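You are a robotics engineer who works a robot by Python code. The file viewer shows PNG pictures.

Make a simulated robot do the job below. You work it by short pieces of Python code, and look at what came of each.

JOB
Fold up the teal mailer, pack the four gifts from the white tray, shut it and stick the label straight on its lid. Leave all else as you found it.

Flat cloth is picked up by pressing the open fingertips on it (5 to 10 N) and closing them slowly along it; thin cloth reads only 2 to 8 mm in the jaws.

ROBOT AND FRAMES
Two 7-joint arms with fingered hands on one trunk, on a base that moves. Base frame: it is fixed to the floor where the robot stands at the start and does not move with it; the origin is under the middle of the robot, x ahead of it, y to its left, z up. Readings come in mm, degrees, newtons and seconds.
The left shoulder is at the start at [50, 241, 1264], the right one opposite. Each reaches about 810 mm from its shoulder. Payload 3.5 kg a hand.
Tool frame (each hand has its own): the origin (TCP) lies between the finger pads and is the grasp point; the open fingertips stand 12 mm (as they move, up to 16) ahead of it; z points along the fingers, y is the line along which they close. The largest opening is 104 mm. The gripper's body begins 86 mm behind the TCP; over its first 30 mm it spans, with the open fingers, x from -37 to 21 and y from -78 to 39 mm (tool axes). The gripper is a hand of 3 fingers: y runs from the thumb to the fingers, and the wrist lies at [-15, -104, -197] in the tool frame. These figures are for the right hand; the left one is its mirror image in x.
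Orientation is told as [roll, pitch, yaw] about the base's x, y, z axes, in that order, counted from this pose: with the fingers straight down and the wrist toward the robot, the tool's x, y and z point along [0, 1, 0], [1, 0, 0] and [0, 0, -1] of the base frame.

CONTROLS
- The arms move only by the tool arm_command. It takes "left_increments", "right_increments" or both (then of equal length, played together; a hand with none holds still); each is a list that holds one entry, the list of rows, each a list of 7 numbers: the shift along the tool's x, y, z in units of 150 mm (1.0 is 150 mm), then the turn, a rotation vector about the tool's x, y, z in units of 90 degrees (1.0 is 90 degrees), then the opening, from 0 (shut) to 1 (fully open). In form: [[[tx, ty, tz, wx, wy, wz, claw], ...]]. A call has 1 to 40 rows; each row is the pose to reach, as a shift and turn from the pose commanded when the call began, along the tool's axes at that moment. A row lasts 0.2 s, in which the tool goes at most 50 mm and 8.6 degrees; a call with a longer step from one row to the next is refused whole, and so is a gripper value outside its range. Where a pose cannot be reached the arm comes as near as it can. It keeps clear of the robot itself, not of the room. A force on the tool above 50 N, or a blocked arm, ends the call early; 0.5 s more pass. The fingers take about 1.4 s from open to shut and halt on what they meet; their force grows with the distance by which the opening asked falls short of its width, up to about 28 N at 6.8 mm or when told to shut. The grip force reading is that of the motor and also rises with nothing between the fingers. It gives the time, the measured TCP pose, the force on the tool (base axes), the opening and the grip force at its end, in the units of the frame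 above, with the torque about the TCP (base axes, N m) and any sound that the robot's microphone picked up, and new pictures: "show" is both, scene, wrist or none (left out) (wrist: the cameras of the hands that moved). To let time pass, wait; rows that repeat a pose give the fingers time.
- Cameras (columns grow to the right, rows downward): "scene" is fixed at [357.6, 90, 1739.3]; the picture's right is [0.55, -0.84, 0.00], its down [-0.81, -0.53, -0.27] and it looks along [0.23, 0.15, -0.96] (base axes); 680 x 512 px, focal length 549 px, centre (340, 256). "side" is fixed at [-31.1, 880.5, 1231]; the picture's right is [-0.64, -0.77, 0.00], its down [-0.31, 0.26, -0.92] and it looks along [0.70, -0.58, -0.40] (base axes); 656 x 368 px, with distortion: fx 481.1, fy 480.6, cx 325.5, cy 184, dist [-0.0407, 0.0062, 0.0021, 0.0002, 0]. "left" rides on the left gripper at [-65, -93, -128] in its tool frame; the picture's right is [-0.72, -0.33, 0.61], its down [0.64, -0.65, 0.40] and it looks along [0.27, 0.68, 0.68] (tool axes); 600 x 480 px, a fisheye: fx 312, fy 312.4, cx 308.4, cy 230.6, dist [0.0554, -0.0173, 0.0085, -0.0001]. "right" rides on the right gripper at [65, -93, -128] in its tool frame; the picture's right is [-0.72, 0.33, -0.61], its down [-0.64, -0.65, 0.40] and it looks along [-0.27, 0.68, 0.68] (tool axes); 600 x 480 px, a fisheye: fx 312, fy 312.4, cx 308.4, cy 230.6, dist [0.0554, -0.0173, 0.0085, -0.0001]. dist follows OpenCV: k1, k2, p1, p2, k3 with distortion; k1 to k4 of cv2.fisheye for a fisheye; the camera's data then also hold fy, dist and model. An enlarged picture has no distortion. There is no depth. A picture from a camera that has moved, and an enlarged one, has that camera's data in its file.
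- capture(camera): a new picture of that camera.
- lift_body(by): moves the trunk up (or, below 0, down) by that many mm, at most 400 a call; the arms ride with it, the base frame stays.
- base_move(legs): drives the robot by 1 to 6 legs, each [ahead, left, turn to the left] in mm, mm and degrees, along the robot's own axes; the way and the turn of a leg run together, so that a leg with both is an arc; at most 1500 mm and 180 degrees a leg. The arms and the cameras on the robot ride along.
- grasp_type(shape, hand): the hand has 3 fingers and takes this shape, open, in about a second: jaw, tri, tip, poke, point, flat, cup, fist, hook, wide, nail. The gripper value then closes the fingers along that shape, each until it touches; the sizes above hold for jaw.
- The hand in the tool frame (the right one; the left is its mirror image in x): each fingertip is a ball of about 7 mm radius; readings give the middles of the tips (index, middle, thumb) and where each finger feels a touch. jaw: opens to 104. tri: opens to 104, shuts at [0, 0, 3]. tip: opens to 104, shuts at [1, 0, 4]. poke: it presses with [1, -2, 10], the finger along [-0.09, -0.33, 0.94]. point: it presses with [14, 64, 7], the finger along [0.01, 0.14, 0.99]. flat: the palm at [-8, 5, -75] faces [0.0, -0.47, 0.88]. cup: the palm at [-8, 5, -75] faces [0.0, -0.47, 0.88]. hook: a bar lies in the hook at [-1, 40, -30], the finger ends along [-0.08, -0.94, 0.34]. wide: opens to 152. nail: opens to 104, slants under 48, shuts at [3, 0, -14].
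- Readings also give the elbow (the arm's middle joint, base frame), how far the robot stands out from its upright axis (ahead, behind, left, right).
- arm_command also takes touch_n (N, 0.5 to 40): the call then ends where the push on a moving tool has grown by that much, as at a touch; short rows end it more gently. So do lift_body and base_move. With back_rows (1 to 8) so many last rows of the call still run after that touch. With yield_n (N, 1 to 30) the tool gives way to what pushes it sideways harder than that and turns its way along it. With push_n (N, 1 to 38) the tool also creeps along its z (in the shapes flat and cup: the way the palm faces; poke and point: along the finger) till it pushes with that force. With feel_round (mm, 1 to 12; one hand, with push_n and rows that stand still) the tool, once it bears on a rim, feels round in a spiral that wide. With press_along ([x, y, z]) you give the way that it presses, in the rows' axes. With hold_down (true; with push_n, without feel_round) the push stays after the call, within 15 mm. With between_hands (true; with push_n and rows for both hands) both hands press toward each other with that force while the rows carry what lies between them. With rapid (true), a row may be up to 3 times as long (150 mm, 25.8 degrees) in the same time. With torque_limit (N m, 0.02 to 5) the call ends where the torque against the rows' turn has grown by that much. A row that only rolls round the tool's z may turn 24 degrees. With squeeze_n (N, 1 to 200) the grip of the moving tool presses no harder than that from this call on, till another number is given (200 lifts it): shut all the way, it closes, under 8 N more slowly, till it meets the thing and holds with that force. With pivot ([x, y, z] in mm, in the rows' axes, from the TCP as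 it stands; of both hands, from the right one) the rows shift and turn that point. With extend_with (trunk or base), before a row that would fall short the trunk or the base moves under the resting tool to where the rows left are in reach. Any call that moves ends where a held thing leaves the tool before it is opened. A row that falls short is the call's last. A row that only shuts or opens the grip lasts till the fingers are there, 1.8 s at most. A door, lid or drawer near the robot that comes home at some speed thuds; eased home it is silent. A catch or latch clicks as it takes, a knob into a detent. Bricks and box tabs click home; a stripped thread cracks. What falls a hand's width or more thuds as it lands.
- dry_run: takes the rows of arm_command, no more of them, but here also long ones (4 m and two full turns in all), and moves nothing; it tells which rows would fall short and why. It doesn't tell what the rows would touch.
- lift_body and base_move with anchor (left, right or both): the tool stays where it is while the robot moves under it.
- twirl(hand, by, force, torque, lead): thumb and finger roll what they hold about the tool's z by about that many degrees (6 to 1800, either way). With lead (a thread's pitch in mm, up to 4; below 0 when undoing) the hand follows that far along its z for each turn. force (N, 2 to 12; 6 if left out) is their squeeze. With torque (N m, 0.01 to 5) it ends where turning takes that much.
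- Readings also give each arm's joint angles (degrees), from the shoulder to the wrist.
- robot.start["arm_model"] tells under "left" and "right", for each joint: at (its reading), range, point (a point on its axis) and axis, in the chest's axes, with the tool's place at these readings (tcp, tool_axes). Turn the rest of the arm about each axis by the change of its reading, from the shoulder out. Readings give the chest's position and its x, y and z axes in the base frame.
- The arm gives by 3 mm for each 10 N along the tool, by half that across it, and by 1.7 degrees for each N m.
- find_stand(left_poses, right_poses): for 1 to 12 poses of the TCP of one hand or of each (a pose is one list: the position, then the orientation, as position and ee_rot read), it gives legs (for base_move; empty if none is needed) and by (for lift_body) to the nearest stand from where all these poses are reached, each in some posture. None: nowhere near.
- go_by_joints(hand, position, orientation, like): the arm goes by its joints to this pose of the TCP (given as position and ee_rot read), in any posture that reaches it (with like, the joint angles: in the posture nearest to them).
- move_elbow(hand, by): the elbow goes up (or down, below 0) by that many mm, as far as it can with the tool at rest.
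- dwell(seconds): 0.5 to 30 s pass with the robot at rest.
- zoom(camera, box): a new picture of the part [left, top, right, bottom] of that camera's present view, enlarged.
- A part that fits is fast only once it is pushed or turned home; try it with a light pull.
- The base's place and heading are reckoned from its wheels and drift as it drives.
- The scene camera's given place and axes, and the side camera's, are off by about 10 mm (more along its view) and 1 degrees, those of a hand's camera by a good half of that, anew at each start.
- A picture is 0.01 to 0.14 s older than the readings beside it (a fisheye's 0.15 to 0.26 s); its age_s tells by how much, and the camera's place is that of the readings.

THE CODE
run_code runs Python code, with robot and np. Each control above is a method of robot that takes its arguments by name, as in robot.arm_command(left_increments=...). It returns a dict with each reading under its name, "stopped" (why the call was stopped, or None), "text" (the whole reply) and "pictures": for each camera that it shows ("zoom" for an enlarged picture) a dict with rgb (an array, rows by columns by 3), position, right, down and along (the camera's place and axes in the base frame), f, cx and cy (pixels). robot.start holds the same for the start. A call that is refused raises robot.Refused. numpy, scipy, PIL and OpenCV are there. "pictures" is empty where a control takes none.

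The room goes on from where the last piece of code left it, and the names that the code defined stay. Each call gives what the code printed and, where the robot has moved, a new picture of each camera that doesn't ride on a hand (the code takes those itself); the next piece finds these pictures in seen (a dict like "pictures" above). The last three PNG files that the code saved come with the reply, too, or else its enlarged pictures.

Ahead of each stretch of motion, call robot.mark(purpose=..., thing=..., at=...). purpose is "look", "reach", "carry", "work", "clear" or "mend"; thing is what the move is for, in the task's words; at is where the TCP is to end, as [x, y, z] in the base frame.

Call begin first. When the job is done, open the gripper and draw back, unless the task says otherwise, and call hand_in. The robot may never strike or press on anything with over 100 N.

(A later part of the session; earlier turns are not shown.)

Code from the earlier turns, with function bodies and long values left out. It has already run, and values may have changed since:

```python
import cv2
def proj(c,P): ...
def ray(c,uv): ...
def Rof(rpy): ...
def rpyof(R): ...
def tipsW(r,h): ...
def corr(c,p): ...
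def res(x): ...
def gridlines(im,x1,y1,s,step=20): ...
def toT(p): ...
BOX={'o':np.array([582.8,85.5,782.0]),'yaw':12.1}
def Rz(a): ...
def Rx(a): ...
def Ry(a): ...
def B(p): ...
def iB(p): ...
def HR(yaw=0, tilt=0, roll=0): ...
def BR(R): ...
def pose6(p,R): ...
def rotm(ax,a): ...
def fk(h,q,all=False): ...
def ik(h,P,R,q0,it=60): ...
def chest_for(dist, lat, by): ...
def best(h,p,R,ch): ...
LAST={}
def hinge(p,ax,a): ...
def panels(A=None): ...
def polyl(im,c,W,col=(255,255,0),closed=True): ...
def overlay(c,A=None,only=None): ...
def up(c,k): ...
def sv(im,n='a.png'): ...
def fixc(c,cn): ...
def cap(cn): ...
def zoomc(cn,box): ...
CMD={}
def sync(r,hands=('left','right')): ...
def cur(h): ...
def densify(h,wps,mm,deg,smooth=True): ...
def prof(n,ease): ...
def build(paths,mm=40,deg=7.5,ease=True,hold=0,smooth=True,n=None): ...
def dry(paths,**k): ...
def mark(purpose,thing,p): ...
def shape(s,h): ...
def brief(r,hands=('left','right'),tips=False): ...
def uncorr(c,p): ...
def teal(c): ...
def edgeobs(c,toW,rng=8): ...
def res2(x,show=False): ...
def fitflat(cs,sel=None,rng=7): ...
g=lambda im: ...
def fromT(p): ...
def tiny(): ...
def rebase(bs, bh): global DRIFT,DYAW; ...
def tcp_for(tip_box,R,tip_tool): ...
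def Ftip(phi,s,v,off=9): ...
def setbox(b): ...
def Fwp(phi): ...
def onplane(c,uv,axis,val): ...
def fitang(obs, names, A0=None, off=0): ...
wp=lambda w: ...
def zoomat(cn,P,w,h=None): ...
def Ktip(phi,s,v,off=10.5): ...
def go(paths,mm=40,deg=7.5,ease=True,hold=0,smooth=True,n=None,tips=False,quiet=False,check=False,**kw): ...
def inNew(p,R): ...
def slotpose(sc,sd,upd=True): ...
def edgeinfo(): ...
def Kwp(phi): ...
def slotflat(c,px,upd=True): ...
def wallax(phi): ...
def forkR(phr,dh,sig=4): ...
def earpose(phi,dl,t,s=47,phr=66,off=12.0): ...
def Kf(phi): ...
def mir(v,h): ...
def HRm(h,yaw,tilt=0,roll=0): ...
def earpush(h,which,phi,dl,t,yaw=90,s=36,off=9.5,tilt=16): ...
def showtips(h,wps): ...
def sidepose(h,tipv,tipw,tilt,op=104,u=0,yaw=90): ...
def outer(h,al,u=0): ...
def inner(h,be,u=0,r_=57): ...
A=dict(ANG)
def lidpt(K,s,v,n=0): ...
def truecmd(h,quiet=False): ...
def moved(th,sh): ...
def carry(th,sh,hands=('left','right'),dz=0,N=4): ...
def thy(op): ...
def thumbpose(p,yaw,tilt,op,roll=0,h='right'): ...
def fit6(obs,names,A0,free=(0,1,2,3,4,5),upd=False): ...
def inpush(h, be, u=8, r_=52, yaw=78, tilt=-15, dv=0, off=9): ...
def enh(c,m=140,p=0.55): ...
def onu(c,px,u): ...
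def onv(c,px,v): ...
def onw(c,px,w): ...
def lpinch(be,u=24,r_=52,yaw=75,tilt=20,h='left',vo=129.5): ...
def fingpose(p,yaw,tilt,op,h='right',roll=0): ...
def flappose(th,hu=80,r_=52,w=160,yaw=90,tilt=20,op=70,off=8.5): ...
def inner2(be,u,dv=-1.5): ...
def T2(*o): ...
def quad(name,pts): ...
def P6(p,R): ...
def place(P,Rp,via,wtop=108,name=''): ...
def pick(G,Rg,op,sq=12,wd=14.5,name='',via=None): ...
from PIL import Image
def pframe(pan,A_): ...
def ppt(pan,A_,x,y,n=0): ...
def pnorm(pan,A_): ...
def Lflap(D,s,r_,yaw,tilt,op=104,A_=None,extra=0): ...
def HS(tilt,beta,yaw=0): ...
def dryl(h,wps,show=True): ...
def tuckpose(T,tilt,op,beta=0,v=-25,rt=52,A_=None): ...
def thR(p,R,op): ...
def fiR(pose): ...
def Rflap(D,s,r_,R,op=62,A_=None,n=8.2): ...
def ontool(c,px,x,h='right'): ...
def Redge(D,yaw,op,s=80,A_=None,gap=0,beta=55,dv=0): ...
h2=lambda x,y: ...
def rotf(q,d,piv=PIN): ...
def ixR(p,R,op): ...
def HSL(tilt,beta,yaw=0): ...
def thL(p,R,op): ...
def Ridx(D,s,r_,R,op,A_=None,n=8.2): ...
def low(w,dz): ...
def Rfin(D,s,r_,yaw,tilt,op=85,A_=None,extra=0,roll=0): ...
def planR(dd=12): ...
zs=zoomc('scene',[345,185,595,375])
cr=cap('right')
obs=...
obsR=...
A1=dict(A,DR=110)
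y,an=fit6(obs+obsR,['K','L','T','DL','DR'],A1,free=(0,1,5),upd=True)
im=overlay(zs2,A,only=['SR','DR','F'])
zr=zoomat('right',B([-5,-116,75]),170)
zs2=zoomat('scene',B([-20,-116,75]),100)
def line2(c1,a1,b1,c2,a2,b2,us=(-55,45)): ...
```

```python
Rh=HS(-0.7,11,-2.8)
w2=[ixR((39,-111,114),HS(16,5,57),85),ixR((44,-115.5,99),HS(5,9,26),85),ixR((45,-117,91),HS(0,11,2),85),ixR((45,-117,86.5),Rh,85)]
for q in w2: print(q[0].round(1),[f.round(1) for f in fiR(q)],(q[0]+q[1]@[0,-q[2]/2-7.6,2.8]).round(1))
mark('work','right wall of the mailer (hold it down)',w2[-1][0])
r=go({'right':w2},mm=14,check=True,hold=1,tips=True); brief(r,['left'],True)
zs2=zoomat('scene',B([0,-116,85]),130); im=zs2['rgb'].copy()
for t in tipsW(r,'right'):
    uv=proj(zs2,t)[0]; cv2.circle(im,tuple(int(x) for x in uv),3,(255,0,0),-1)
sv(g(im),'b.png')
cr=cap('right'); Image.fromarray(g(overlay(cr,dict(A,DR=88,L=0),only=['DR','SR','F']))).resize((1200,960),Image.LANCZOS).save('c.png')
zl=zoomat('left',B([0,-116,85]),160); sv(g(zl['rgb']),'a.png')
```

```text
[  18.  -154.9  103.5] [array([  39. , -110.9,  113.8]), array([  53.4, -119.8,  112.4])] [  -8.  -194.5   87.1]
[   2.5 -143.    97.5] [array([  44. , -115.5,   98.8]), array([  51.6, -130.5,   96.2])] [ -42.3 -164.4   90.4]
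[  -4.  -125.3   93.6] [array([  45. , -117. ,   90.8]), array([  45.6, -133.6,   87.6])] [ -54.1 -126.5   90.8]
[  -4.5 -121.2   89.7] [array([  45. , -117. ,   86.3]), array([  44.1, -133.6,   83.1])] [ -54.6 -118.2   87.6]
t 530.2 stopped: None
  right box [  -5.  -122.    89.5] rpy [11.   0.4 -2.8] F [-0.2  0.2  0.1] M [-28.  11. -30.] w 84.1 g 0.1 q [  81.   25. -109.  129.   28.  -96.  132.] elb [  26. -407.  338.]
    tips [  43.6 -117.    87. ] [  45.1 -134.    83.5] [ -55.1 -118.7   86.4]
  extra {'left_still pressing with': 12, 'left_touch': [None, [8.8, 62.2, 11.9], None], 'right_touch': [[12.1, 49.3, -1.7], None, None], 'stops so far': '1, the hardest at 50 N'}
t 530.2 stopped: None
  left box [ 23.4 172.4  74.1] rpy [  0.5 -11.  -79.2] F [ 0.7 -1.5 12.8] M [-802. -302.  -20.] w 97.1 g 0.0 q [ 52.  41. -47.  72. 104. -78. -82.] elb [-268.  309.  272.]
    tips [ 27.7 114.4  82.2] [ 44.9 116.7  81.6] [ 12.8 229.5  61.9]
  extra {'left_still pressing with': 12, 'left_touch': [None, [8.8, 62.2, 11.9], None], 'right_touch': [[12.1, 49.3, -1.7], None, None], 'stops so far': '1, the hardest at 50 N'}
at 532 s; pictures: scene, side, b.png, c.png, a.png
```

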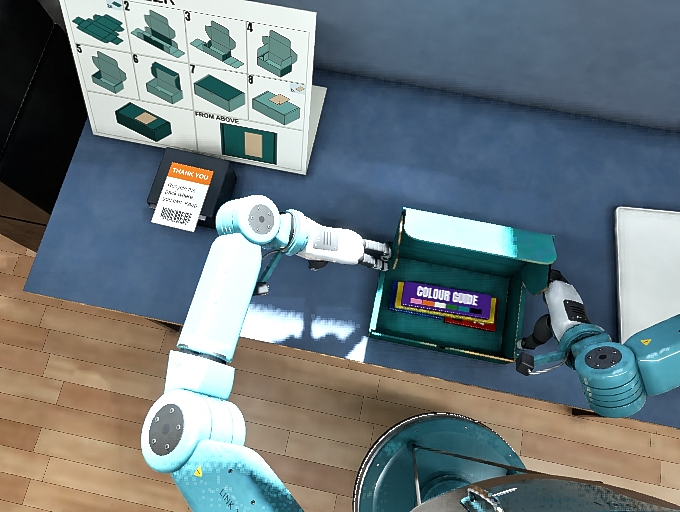

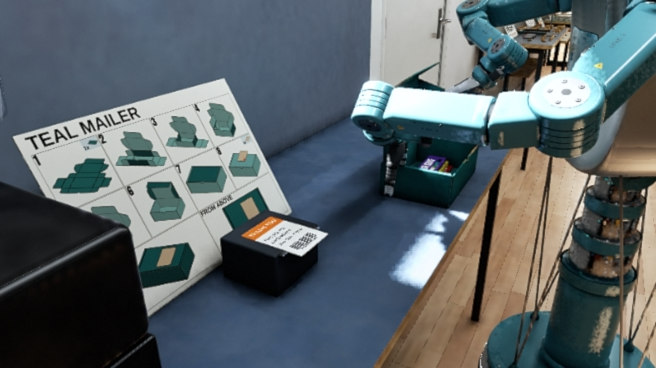

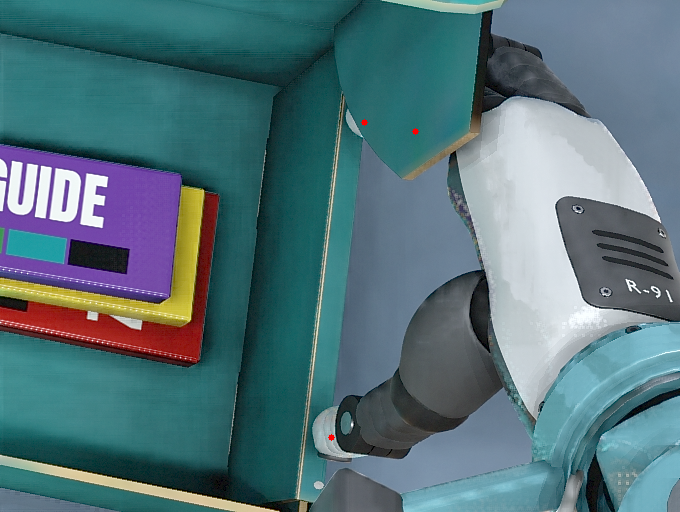

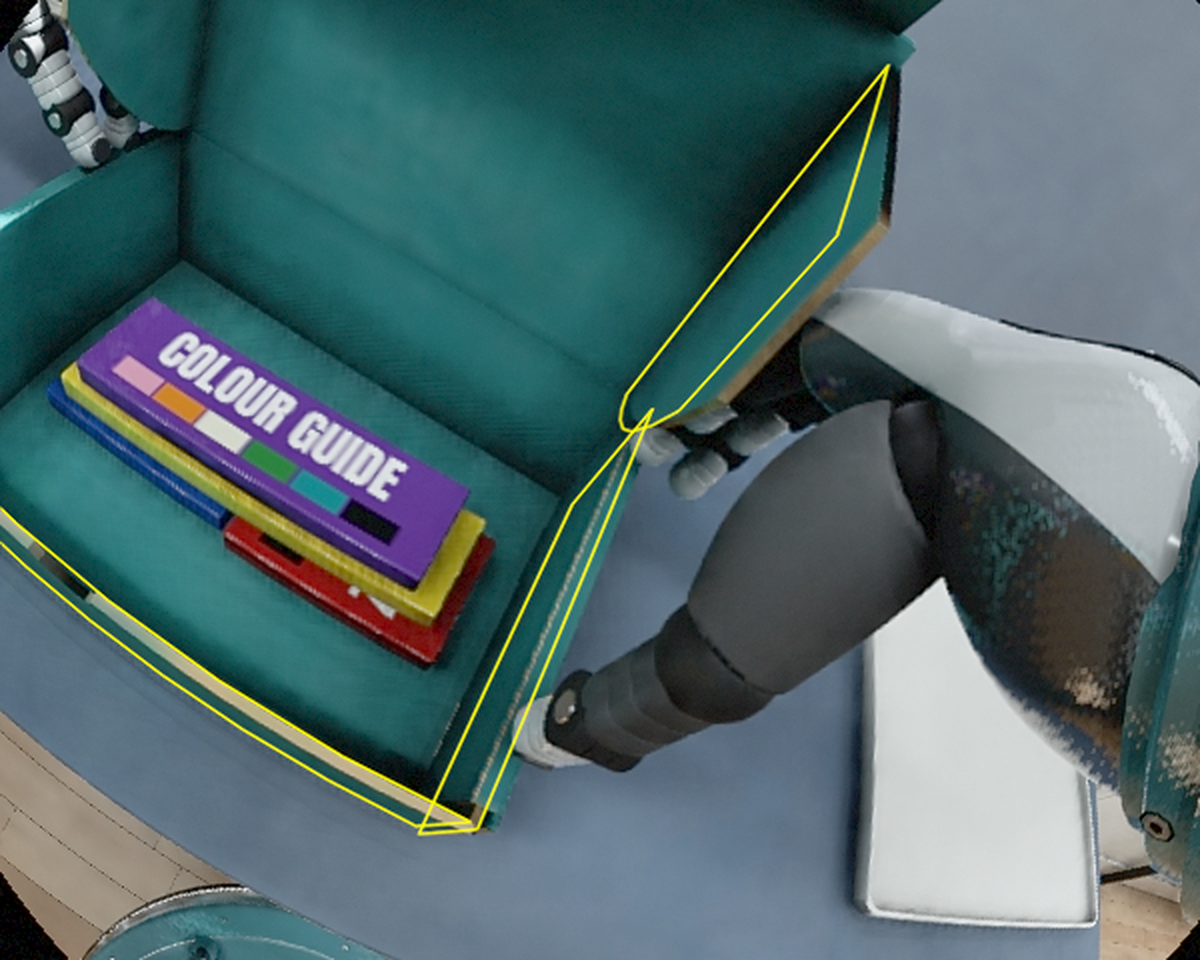

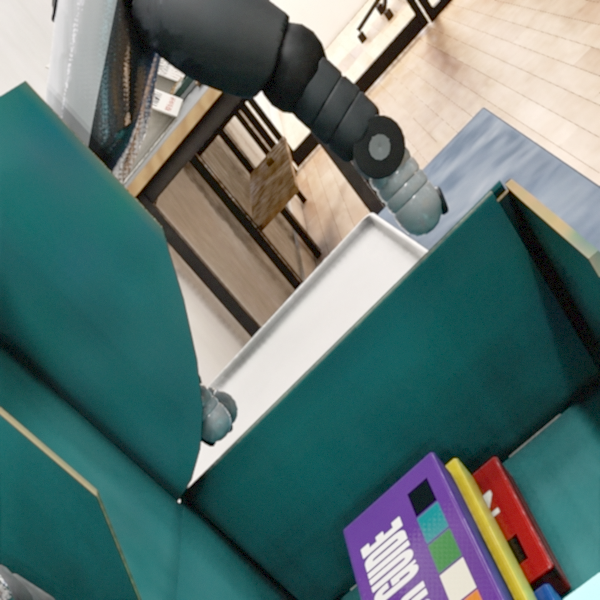

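```python
obs=[(cr,h2(887,224),'DR',(271.5,-173)),(cr,h2(727,402),'DR',(217.5,-173)),(cr,h2(910,48),'L',(301,-107.5)),(zs2,(406,178),'DR',(217.5,-173)),(zs2,(477,137),'DR',(271.5,-173)),(zl,(24,83),'DR',(271.5,-173)),(zl,(161,228),'DR',(217.5,-173)),
(cr,h2(486,822),'F',(-151.5,-115.5)),(zs2,(303,505),'F',(-151.5,-115.5)),(zl,(508,183),'F',(-151.5,-115.5)),(zl,(181,500),'K',(151.5,-107.5))]
y,an=fit6(obs,['K','L','DR'],dict(A,DR=80),free=(0,1))
y,an=fit6(obs,['K','L','DR'],dict(A,DR=80),free=(0,1,2))
A3=dict(A,**an)
for q in ((154,-107.5),(156,-118),(161,-128),(170,-140),(182,-151),(200,-163.5),(217.5,-173),(271.5,-173)): print(q,(ppt('DR',A3,*q,1)+y[:3]).round(1))
zr=zoomat('right',B([55,-112,90]),110); sv(g(zr['rgb']),'a.png')
zl2=zoomat('left',B([55,-112,90]),60); sv(g(zl2['rgb']),'b.png')
```

```text
d [ 1.7 -2.2  0.   0.   0.   0. ] {'K': 93.3, 'L': -6.0, 'DR': 84.5} res max 3.3 rms 1.03
d [ 1.6 -2.   0.6  0.   0.   0. ] {'K': 93.1, 'L': -5.6, 'DR': 84.4} res max 3.2 rms 1.0
(154, -107.5) [  75.2 -109.    75.5]
(156, -118) [  64.8 -110.    78. ]
(161, -128) [  55.1 -111.    83.4]
(170, -140) [  43.5 -112.1   92.9]
(182, -151) [  33.1 -113.2  105.3]
(200, -163.5) [  21.5 -114.4  123.8]
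(217.5, -173) [  12.8 -115.3  141.7]
(271.5, -173) [  15.  -115.3  195.7]
at 535 s; pictures: a.png, b.png
```

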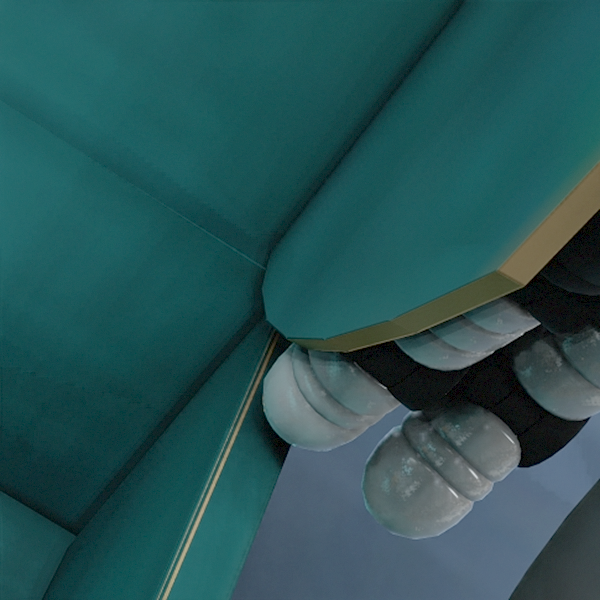

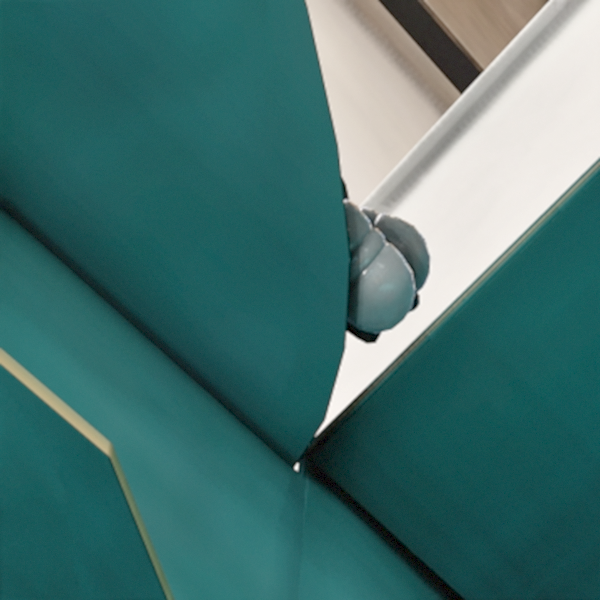

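```python
Rh=HS(-0.2,10,-2.4)
q=ixR((44,-115.4,84.5),Rh,85)
r=go({'right':[q]},n=1,ease=False,hold=4,push_n=14,hold_down=True,tips=True); brief(r,['left'],True)
CMD['right']=truecmd('right')
zr=zoomat('right',B([0,-114,80]),260); sv(g(zr['rgb']),'a.png')
zl2=zoomat('left',B([0,-116,85]),130); sv(g(zl2['rgb']),'b.png')
```

```text
t 538.1 stopped: None
  right box [  -5.7 -118.8   85.2] rpy [10.5  0.1 -2.3] F [ 0.2 -4.4 15.1] M [108. 226. -30.] w 85.4 g 0.1 q [  81.   24. -109.  128.   28.  -96.  132.] elb [  23. -402.  337.]
    tips [  43.4 -113.4   82.4] [  44.5 -130.5   79.6] [ -56.5 -117.1   83.2]
  extra {'left_mean force': [0.29, 0.18, 12.92], 'left_still pressing with': 12, 'left_touch': [None, [8.8, 61.9, 12.0], None], 'right_mean force': [2.02, -3.12, 14.12], 'right_still pressing with': 14, 'right_touch': [[8.7, 52.9, 10.2], None, [3.1, -57.5, 10.3]], 'stops so far': '1, the hardest at 50 N'}
t 538.1 stopped: None
  left box [ 23.4 171.9  74.2] rpy [  0.6 -11.  -78.9] F [ 0.   0.9 14.6] M [-865. -299.   70.] w 97.1 g 0.1 q [ 52.  41. -47.  72. 104. -78. -82.] elb [-271.  307.  270.]
    tips [ 28.  114.   82.3] [ 45.2 116.4  81.8] [ 12.6 229.   62. ]
  extra {'left_mean force': [0.29, 0.18, 12.92], 'left_still pressing with': 12, 'left_touch': [None, [8.8, 61.9, 12.0], None], 'right_mean force': [2.02, -3.12, 14.12], 'right_still pressing with': 14, 'right_touch': [[8.7, 52.9, 10.2], None, [3.1, -57.5, 10.3]], 'stops so far': '1, the hardest at 50 N'}
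right 9 res 0.3 true cmd [  -5.7 -118.2   78.8] [10.   0.2 -2.4]
at 540 s; pictures: scene, side, a.png, b.png
```

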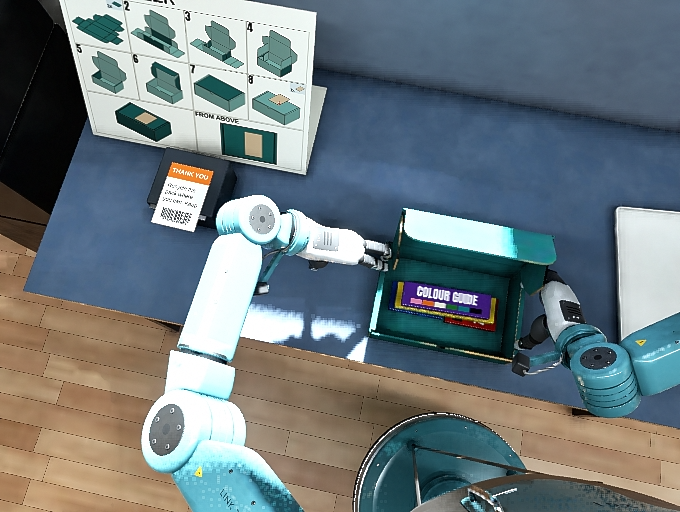

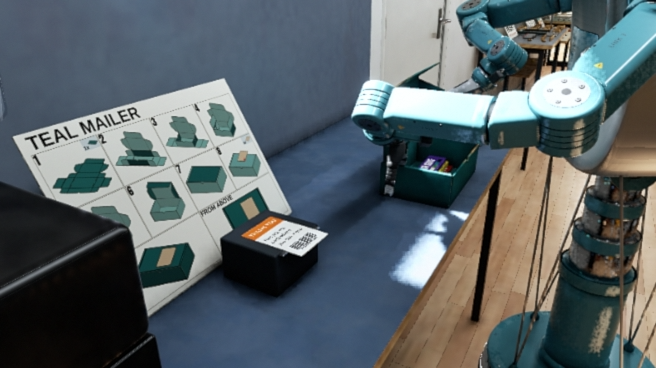

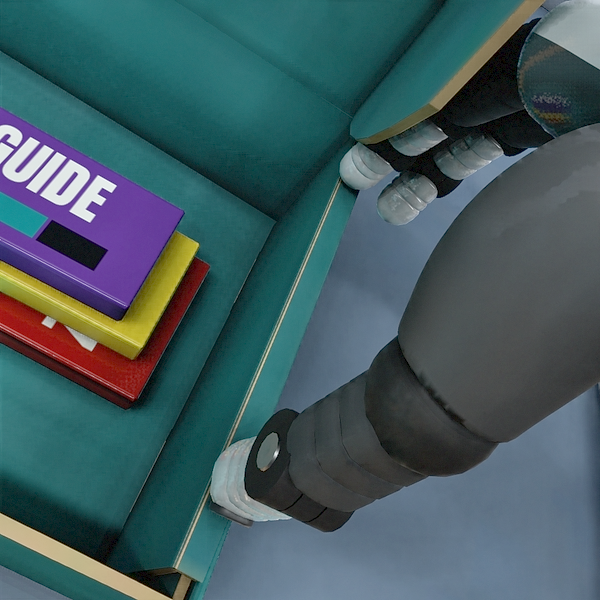

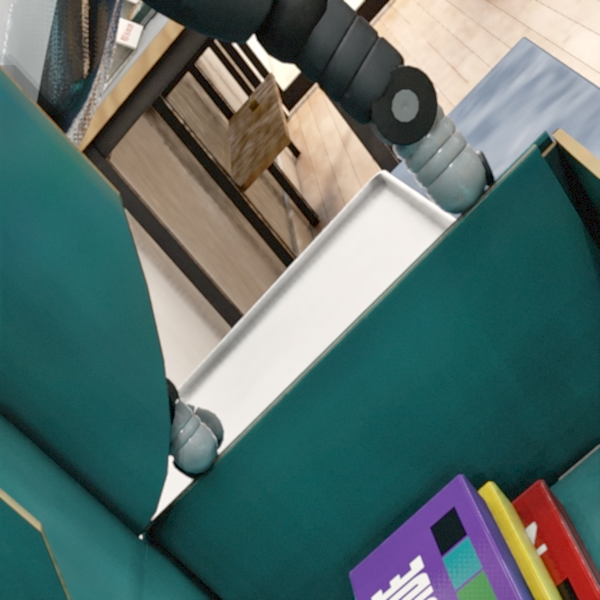

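```python
A.update(K=92.5,L=-5,DR=87); CMD['left']=truecmd('left')
def fiL(pose): p,R,op=pose; return p+R@np.array([-6,op/2+6.8,4]),p+R@np.array([11,op/2+6.8,4])
def Lth(D,s,r_,R,op,A_): return thL(ppt('DL',dict(A_,DL=D),151.5+s,107.5+r_,8.6),R,op)
Ls=HSL(0,55,28)
pathL=[fingpose((38,122,92),79,11,104,'left'),fingpose((46,146,120),75,13,92,'left'),thL((42,212,160),HSL(5,25,58),70),Lth(58,105,49,HSL(0,48,36),62,A),Lth(78,112,47,HSL(0,53,30),58,A),Lth(95,118,46,Ls,54,A)]
for q in pathL: print(q[0].round(),[f.round() for f in fiL(q)],(q[0]+q[1]@[0,-q[2]/2-7.6,3]).round())
print('lid back',ppt('L',A,151.5+120,80,8.5).round(1))
mark('reach','lid of the mailer',pathL[-1][0])
r=go({'left':pathL},mm=22,check=True,hold=1,tips=True); brief(r,['right'],True)
A['DL']=95
zs=zoomc('scene',[345,185,595,375]); sv(overlay(zs,A,only=['L','T','DL','DR','K','F','SL','SR']),'a.png')
cl=cap('left'); Image.fromarray(g(overlay(cl,A,only=['DL','SL','L','T']))).resize((1200,960),Image.LANCZOS).save('c.png')
```

```text
left 8 res 0.3 true cmd [ 21.7 175.1  66.8] [  0.1  -9.  -79.3]
[ 24. 179.  84.] [array([ 30., 120.,  91.]), array([ 46., 124.,  91.])] [ 13. 236.  70.]
[ 30. 196. 112.] [array([ 38., 144., 120.]), array([ 54., 148., 120.])] [ 17. 246.  97.]
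[ 65. 177. 166.] [array([ 82., 138., 169.]), array([ 95., 145., 162.])] [ 42. 212. 160.]
[ 74. 119. 181.] [array([100.,  91., 183.]), array([107., 100., 170.])] [ 41. 139. 179.]
[ 68. 108. 188.] [array([ 95.,  84., 190.]), array([100.,  93., 177.])] [ 35. 124. 186.]
[ 65.  96. 194.] [array([ 91.,  75., 197.]), array([ 96.,  83., 183.])] [ 33. 111. 192.]
lid back [ 86.5  80.  192. ]
t 546.8 stopped: None
  left box [ 64.1  98.6 193.1] rpy [-55.1  -0.1 -28.3] F [-1.5  1.3  0.5] M [ 28. -11. -70.] w 55.5 g 0.2 q [ 60.  34. -46.  66. 115. -77. -10.] elb [-225.  287.  284.]
    tips [ 91.1  76.  195.4] [ 95.1  86.  181.9] [ 31.  113.4 191.8]
  extra {'left_touch': [None, None, [-3.9, -34.4, 6.7]], 'right_still pressing with': 14, 'right_touch': [[6.4, 52.9, 8.6], None, [2.6, -57.4, 10.6]], 'stops so far': '1, the hardest at 50 N'}
t 546.8 stopped: None
  right box [  -5.6 -118.4   85. ] rpy [10.4  0.1 -2.3] F [-0.2 -3.6 14. ] M [ 96. 167. -30.] w 80.5 g 0.5 q [  81.   24. -109.  128.   28.  -96.  132.] elb [  24. -404.  336.]
    tips [  43.4 -113.    82.2] [  42.2 -130.6   78.5] [ -56.4 -117.1   83. ]
  extra {'left_touch': [None, None, [-3.9, -34.4, 6.7]], 'right_still pressing with': 14, 'right_touch': [[6.4, 52.9, 8.6], None, [2.6, -57.4, 10.6]], 'stops so far': '1, the hardest at 50 N'}
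at 547 s; pictures: scene, side, a.png, c.png
```

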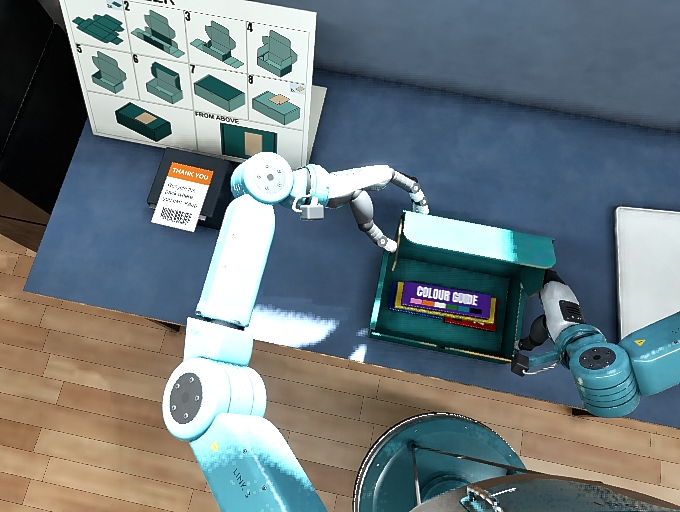

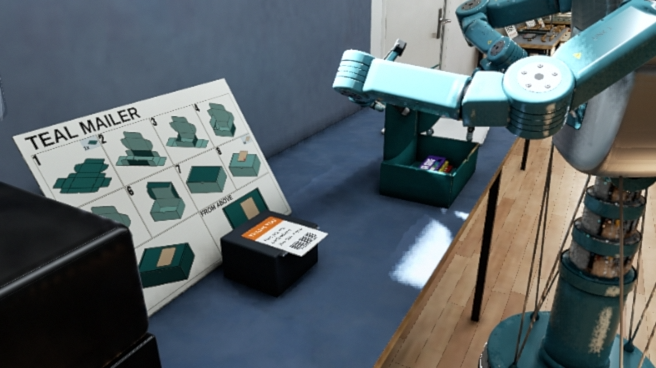

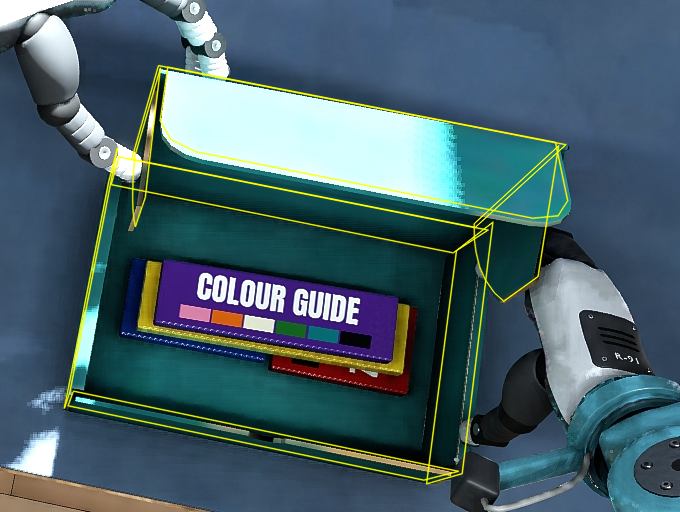

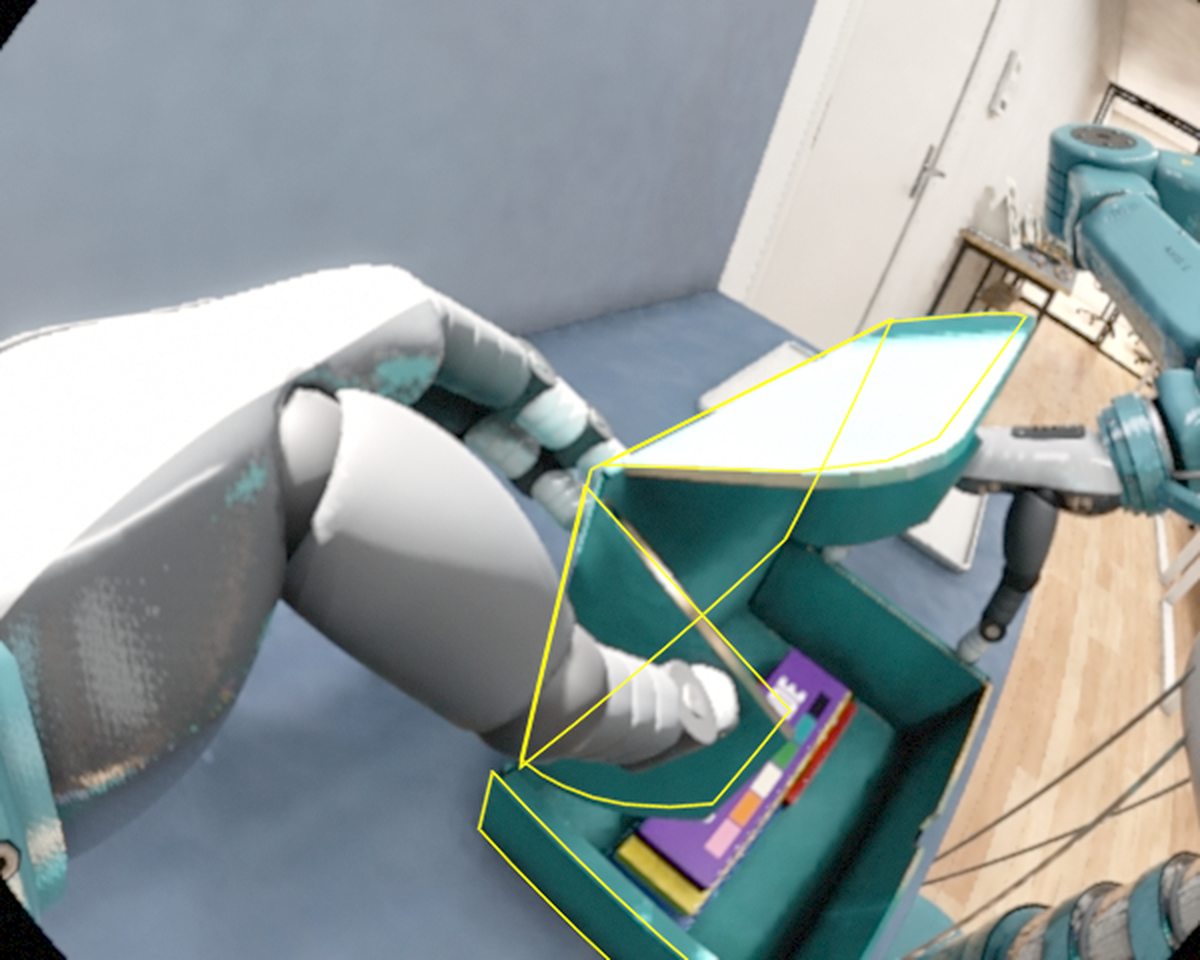

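```python
def Lpull(th,s,D=96,op=54):
    A2=dict(A,L=th-A['K']); return Lth(D,s,50,Ry(-(th-87.5))@Ls,op,A2)
pull=[Lpull(90,115),Lpull(100,111),Lpull(111,106),Lpull(123,101)]
for q,th in zip(pull,(90,100,111,123)):
    T_=np.linalg.inv(pframe('L',dict(A,L=th-A['K']))); print(q[0].round(),[((T_@np.r_[f,1])[:3]-[151.5,0,0]).round(1) for f in fiL(q)])
mark('work','lid of the mailer',pull[-1][0])
r=go({'left':pull},mm=12,deg=5,check=True,hold=1,tips=True); brief(r,['right'],True)
A2=dict(A,L=123-A['K'])
zs=zoomc('scene',[345,200,595,390]); sv(overlay(zs,A2,only=['L','T','DL','DR','K','F','SL','SR']),'a.png')
cl=cap('left'); Image.fromarray(g(overlay(cl,A2,only=['DL','SL','L','T']))).resize((1200,960),Image.LANCZOS).save('b.png')
cr=cap('right'); Image.fromarray(g(cr['rgb'])).resize((1200,960),Image.LANCZOS).save('c.png')
```

```text
[ 55.  95. 191.] [array([121.9,  73.5,  -9.2]), array([108.2,  82.1, -14.4])]
[ 36.  95. 182.] [array([117.9,  73.5,  -9.2]), array([104.2,  82.1, -14.4])]
[ 18.  95. 168.] [array([112.9,  73.5,  -9.2]), array([ 99.2,  82.1, -14.4])]
[  2.  95. 149.] [array([107.9,  73.5,  -9.2]), array([ 94.2,  82.1, -14.4])]
t 549.5 stopped: None
  left box [  0.4  96.3 150. ] rpy [-36.4 -31.  -33.1] F [2.3 1.5 2.7] M [-61. -19.  10.] w 51.0 g 1.3 q [ 30.  45. -30.  92. 121. -58. -46.] elb [-349.  308.  231.]
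    tips [ 22.9  73.3 169.6] [ 31.2  83.5 157.6] [-22.1 109.  132.1]
  extra {'left_touch': [[-8.0, 32.8, 5.4], [8.7, 26.9, 6.0], [-3.0, -26.6, 8.0]], 'right_still pressing with': 14, 'right_touch': [[8.0, 51.6, 8.8], None, [2.0, -57.8, 9.5]], 'stops so far': '1, the hardest at 50 N'}
t 549.5 stopped: None
  right box [  -5.6 -118.4   84.9] rpy [10.4  0.1 -2.3] F [-0.3 -3.4 13.7] M [ 91. 126. -40.] w 80.5 g 0.7 q [  81.   24. -109.  128.   28.  -96.  132.] elb [  24. -404.  336.]
    tips [  43.4 -113.    82.1] [  42.2 -130.6   78.4] [ -56.4 -117.1   82.9]
  extra {'left_touch': [[-8.0, 32.8, 5.4], [8.7, 26.9, 6.0], [-3.0, -26.6, 8.0]], 'right_still pressing with': 14, 'right_touch': [[8.0, 51.6, 8.8], None, [2.0, -57.8, 9.5]], 'stops so far': '1, the hardest at 50 N'}
at 549 s; pictures: scene, side, a.png, b.png, c.png
```

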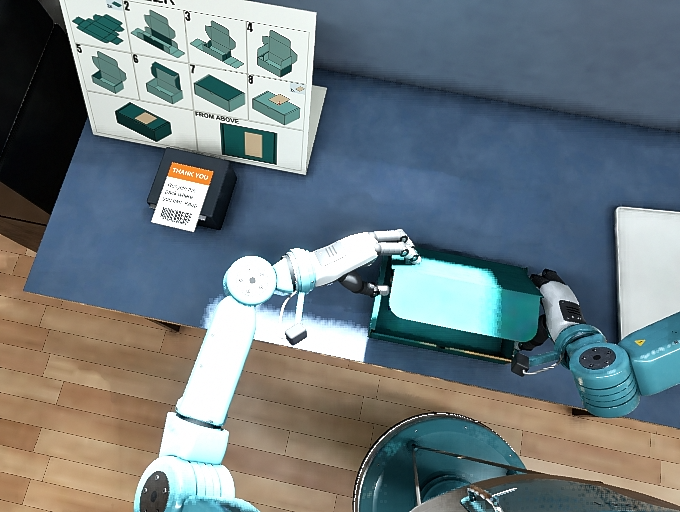

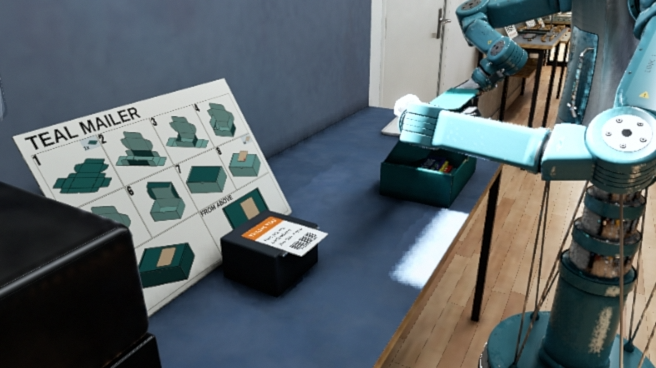

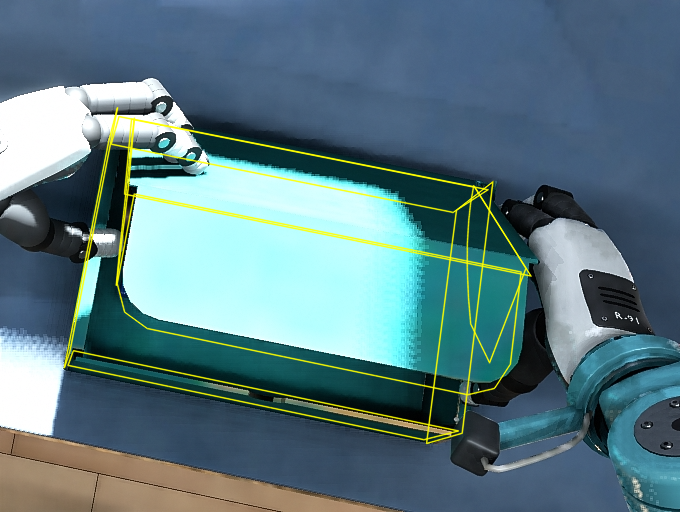

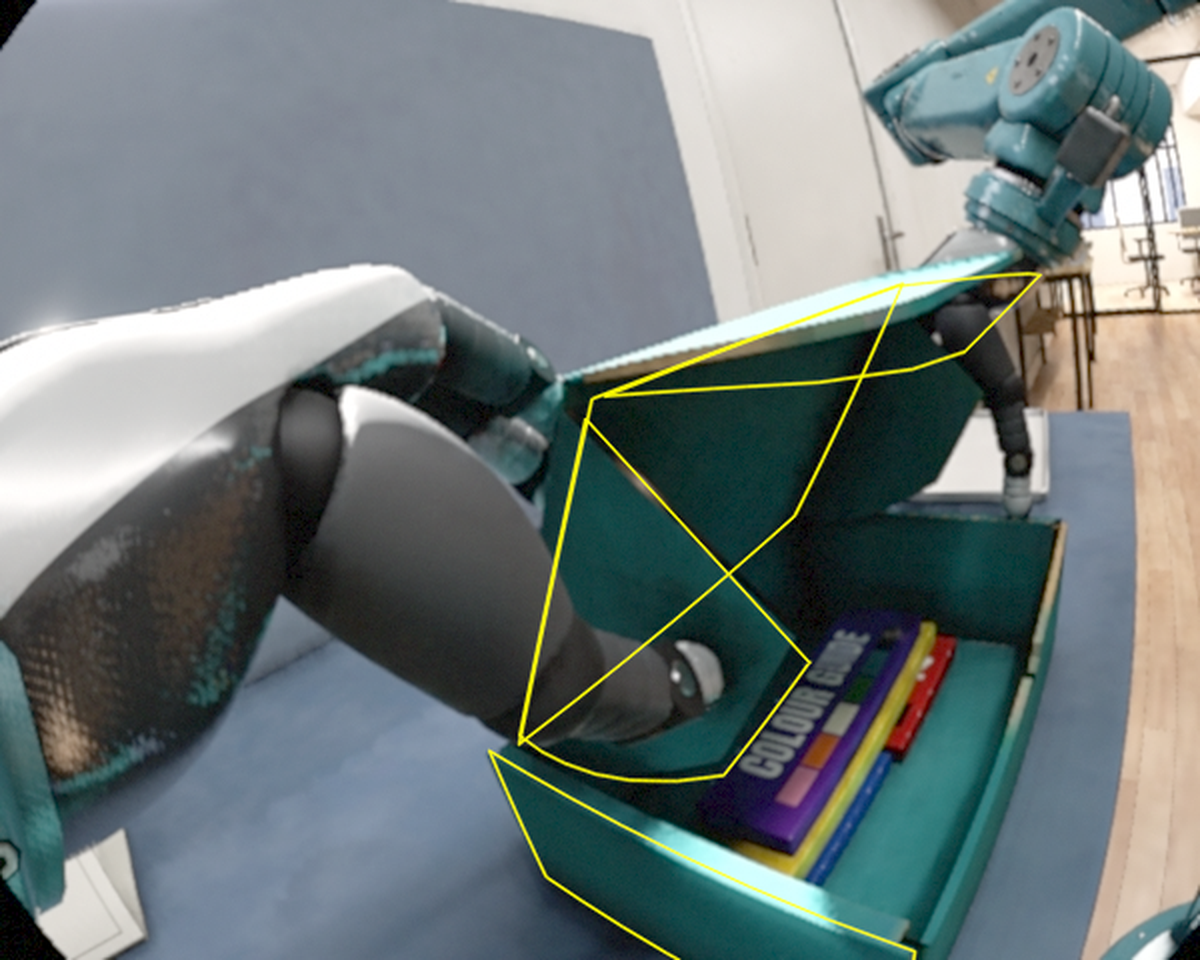

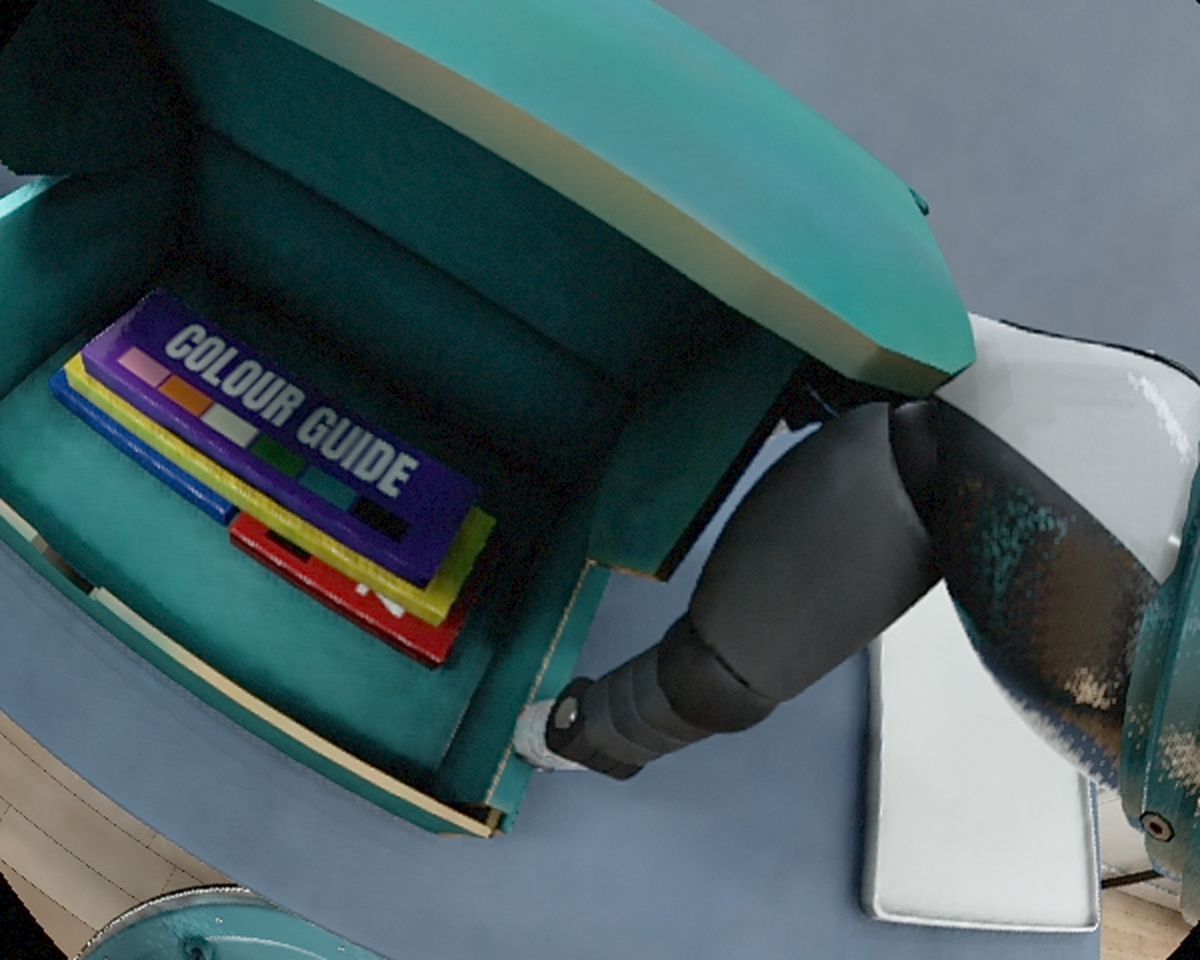

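```python
zl2=zoomat('left',B([40,110,78]),170); sv(enh(zl2,110),'a.png')
zr=zoomat('right',B([25,-112,80]),150); sv(enh(zr,110),'b.png')
zd=zoomat('side',B([20,110,110]),130); sv(enh(zd,130),'c.png')
```

```text
at 549 s; pictures: a.png, b.png, c.png
```

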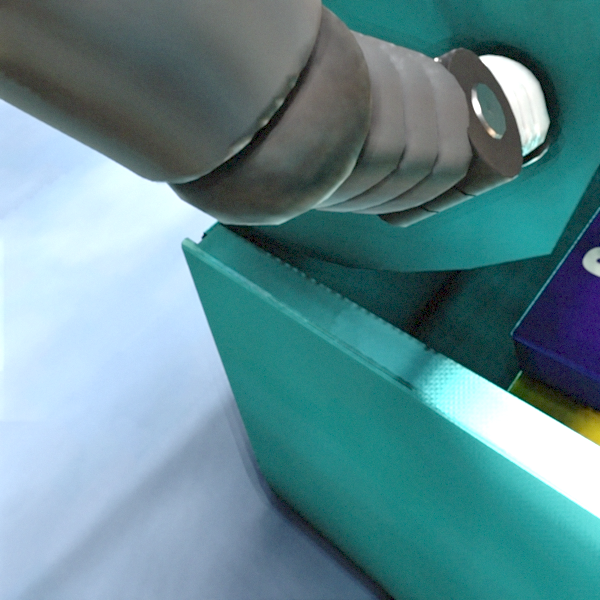

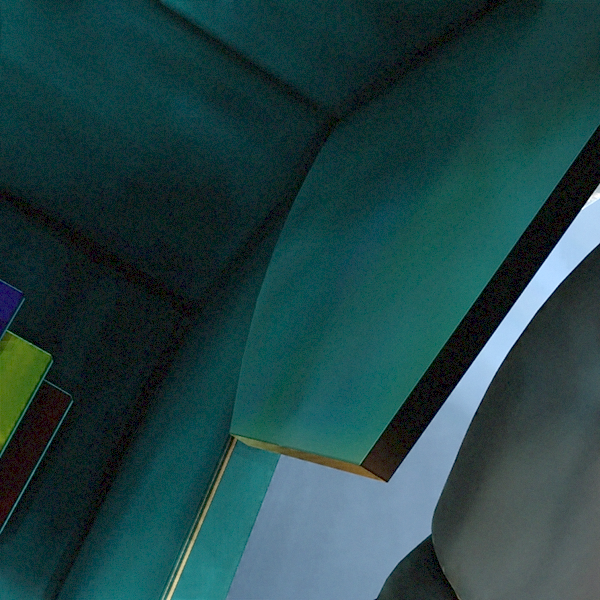

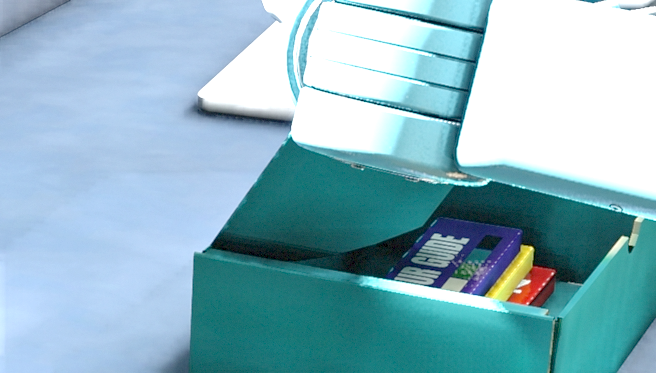

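```python
def Ath(th,T=58): return dict(A,L=th-A['K'],T=T)
def two(Tn,th,s,v,zp,n=8.6):
    A2=Ath(th); nl=pnorm('L',A2); P0=ppt('L',A2,151.5+s,v,0); F=P0+nl*(n+2); Tn=np.array(Tn,float); zp=np.array(zp,float)
    for it in range(8):
        d=F-Tn; yv=d/np.linalg.norm(d)
        for k in range(3):
            zv=zp-(zp@yv)*yv; zv/=np.linalg.norm(zv); xv=np.cross(yv,zv); e=d-2.5*xv-1.0*zv; yv=e/np.linalg.norm(e)
        zv=zp-(zp@yv)*yv; zv/=np.linalg.norm(zv); R=np.c_[np.cross(yv,zv),yv,zv]; op=np.linalg.norm(e)-14.4
        q=thL(Tn,R,op); m=min((f-P0)@nl for f in fiL(q)); F=F+nl*(n-m)
    return q
def tk(th,T,rt,v,n=8.6): return ppt('T',Ath(th,T),301+rt,v,n)
q1=Lpull(140,101); print(q1[0].round(),q1[1].round(2),[f.round() for f in fiL(q1)])
zp1=q1[1][:,2]; zp2=np.array([0,-0.42,-0.9])
trans=[Lpull(132,101),q1,two((-48,126,118),140,100,77,0.8*zp1+0.2*zp2),two((-78,122,160),140,98,74,0.5*zp1+0.5*zp2),two((-83,104,178),140,97,70,0.25*zp1+0.75*zp2),two(tk(138,58,42,66,12),140,96,66,zp2)]
foldT=[two(tk(138,T,rt,66),139,96,66,zp2) for T,rt in ((70,42),(84,41),(98,40),(112,39))]
ins=[two(tk(th,111,39,66),th+1,96,66,Ry(-(th-138)*0.5)@zp2) for th in (146,154,160)]
for q in trans+foldT+ins: print(q[0].round(),'op',round(q[2]),rpyof(q[1]),[f.round() for f in fiL(q)],(q[0]+q[1]@[0,-q[2]/2-7.6,3]).round())
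print('crease',tk(138,58,0,0,0).round(),'tip',tk(138,58,69,0,0).round(),tk(138,112,69,0,0).round(),tk(160,111,69,0,0).round())
dry({'left':trans+foldT+ins},mm=20)
```

```text
[-18.  95. 125.] [[ 0.8  0.5  0.2]
 [ 0.5 -0.5 -0.7]
 [-0.3  0.7 -0.7]] [array([ -3.,  73., 148.]), array([ 10.,  82., 143.])]
[ -9.  95. 137.] op 54 [-30.2 -38.2 -36.7] [array([  8.,  73., 158.]), array([ 21.,  82., 151.])] [-31. 109. 114.]
[-18.  95. 125.] op 54 [-23.5 -44.5 -41.1] [array([ -3.,  73., 148.]), array([ 10.,  82., 143.])] [-36. 109.  99.]
[-23. 102. 134.] op 61 [-21.4 -21.2 -45.2] [array([ -3.,  72., 146.]), array([ 10.,  82., 141.])] [-48. 126. 118.]
[-35.  98. 154.] op 83 [-31.6   9.4 -31.1] [array([  2.,  67., 146.]), array([  8.,  81., 138.])] [-78. 122. 160.]
[-37.  87. 163.] op 87 [-31.7  19.5 -21.9] [array([  5.,  63., 146.]), array([  7.,  77., 138.])] [-83. 104. 178.]
[-35.  66. 160.] op 78 [-26.1  17.   -1.2] [array([  8.,  58., 146.]), array([  7.,  74., 139.])] [-80.  66. 171.]
[-33.  66. 155.] op 73 [-25.3   9.3  -1.2] [array([  9.,  58., 147.]), array([  8.,  74., 139.])] [-77.  66. 159.]
[-31.  66. 150.] op 66 [-25.1   3.9  -1.3] [array([  8.,  58., 146.]), array([  8.,  74., 139.])] [-72.  66. 150.]
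[-28.  66. 147.] op 59 [-25.   -1.1  -1.4] [array([  8.,  58., 146.]), array([  8.,  74., 139.])] [-65.  66. 143.]
[-24.  66. 144.] op 51 [-25.1  -5.5  -1.6] [array([  7.,  58., 146.]), array([  9.,  74., 139.])] [-57.  66. 138.]
[-34.  66. 130.] op 51 [-25.1 -13.2  -1.6] [array([ -2.,  58., 136.]), array([ -0.,  74., 129.])] [-65.  66. 120.]
[-41.  66. 114.] op 51 [-25.3 -21.2  -1.7] [array([-10.,  58., 125.]), array([ -7.,  74., 118.])] [-71.  66. 100.]
[-44.  66. 102.] op 51 [-25.5 -27.2  -1.8] [array([-15.,  58., 116.]), array([-11.,  74., 109.])] [-73.  66.  84.]
crease [-36.   0. 171.] tip [-103.    0.  152.] [-59.   0. 107.] [-64.   0.  55.]
22 rows: every row is in reach
left fingertips at the last pose, as now bent (base frame): [[568.0, 82.0, 900.0], [562.0, 96.0, 892.0], [510.0, 67.0, 868.0]]
at 549 s; pictures: scene, side
```

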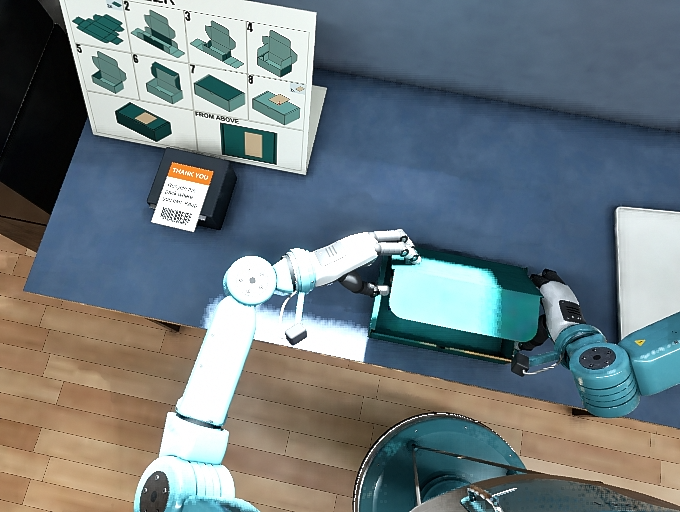

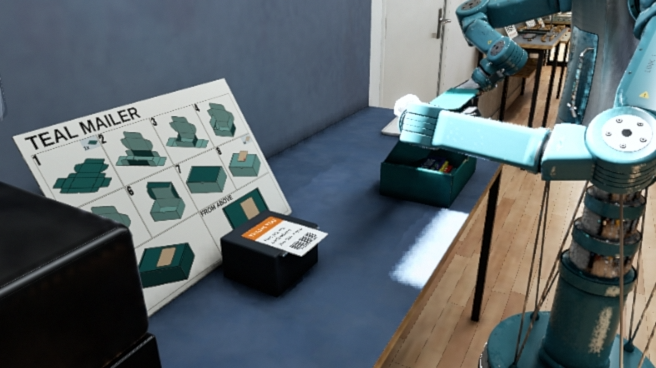

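```python
trans=[Lpull(132,101),q1,two((-48,129,118),140,100,77,0.8*zp1+0.2*zp2),two((-78,127,163),140,98,74,0.5*zp1+0.5*zp2),two((-83,107,185),140,97,70,0.25*zp1+0.75*zp2),two(tk(138,58,42,66,14),140,96,66,zp2)]
mark('work','lid and tuck flap of the mailer',trans[-1][0])
r=go({'left':trans},mm=14,deg=6.5,check=True,hold=1,tips=True); brief(r,['right'],True)
A2=Ath(139)
zs=zoomc('scene',[345,200,595,390]); sv(overlay(zs,A2,only=['L','T','F']),'a.png')
cl=cap('left'); Image.fromarray(g(overlay(cl,A2,only=['SL','L','T','F']))).resize((1200,960),Image.LANCZOS).save('b.png')
zd=zoomat('side',B([-20,60,110]),170); sv(g(overlay(zd,A2,only=['DL','L','T'])),'c.png')
```

```text
t 554.0 stopped: None
  left box [-33.4  67.9 160.4] rpy [-26.2  17.7  -0.9] F [0.5 1.2 2.8] M [  -2. -117.  -40.] w 77.9 g 4.5 q [ 54.  50. -53. 121.  70. -74.  55.] elb [-296.  334.  293.]
    tips [  6.2  58.9 144.4] [  9.5  73.9 138.8] [-66.8  65.3 167.4]
  extra {'left_touch': [None, [14.7, 48.3, 12.1], [2.8, -30.1, 9.0]], 'right_still pressing with': 14, 'right_touch': [[8.6, 52.0, 9.4], None, [2.6, -57.0, 10.3]], 'stops so far': '1, the hardest at 50 N'}
t 554.0 stopped: None
  right box [  -5.2 -117.5   84.9] rpy [10.5  0.2 -2.1] F [-0.2 -2.6 13.5] M [ 52. 302.  10.] w 80.8 g 0.3 q [  81.   24. -109.  128.   28.  -96.  132.] elb [  24. -404.  336.]
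    tips [  43.9 -112.    82. ] [  42.7 -129.6   78.3] [ -56.  -116.3   83. ]
  extra {'left_touch': [None, [14.7, 48.3, 12.1], [2.8, -30.1, 9.0]], 'right_still pressing with': 14, 'right_touch': [[8.6, 52.0, 9.4], None, [2.6, -57.0, 10.3]], 'stops so far': '1, the hardest at 50 N'}
at 554 s; pictures: scene, side, a.png, b.png, c.png
```

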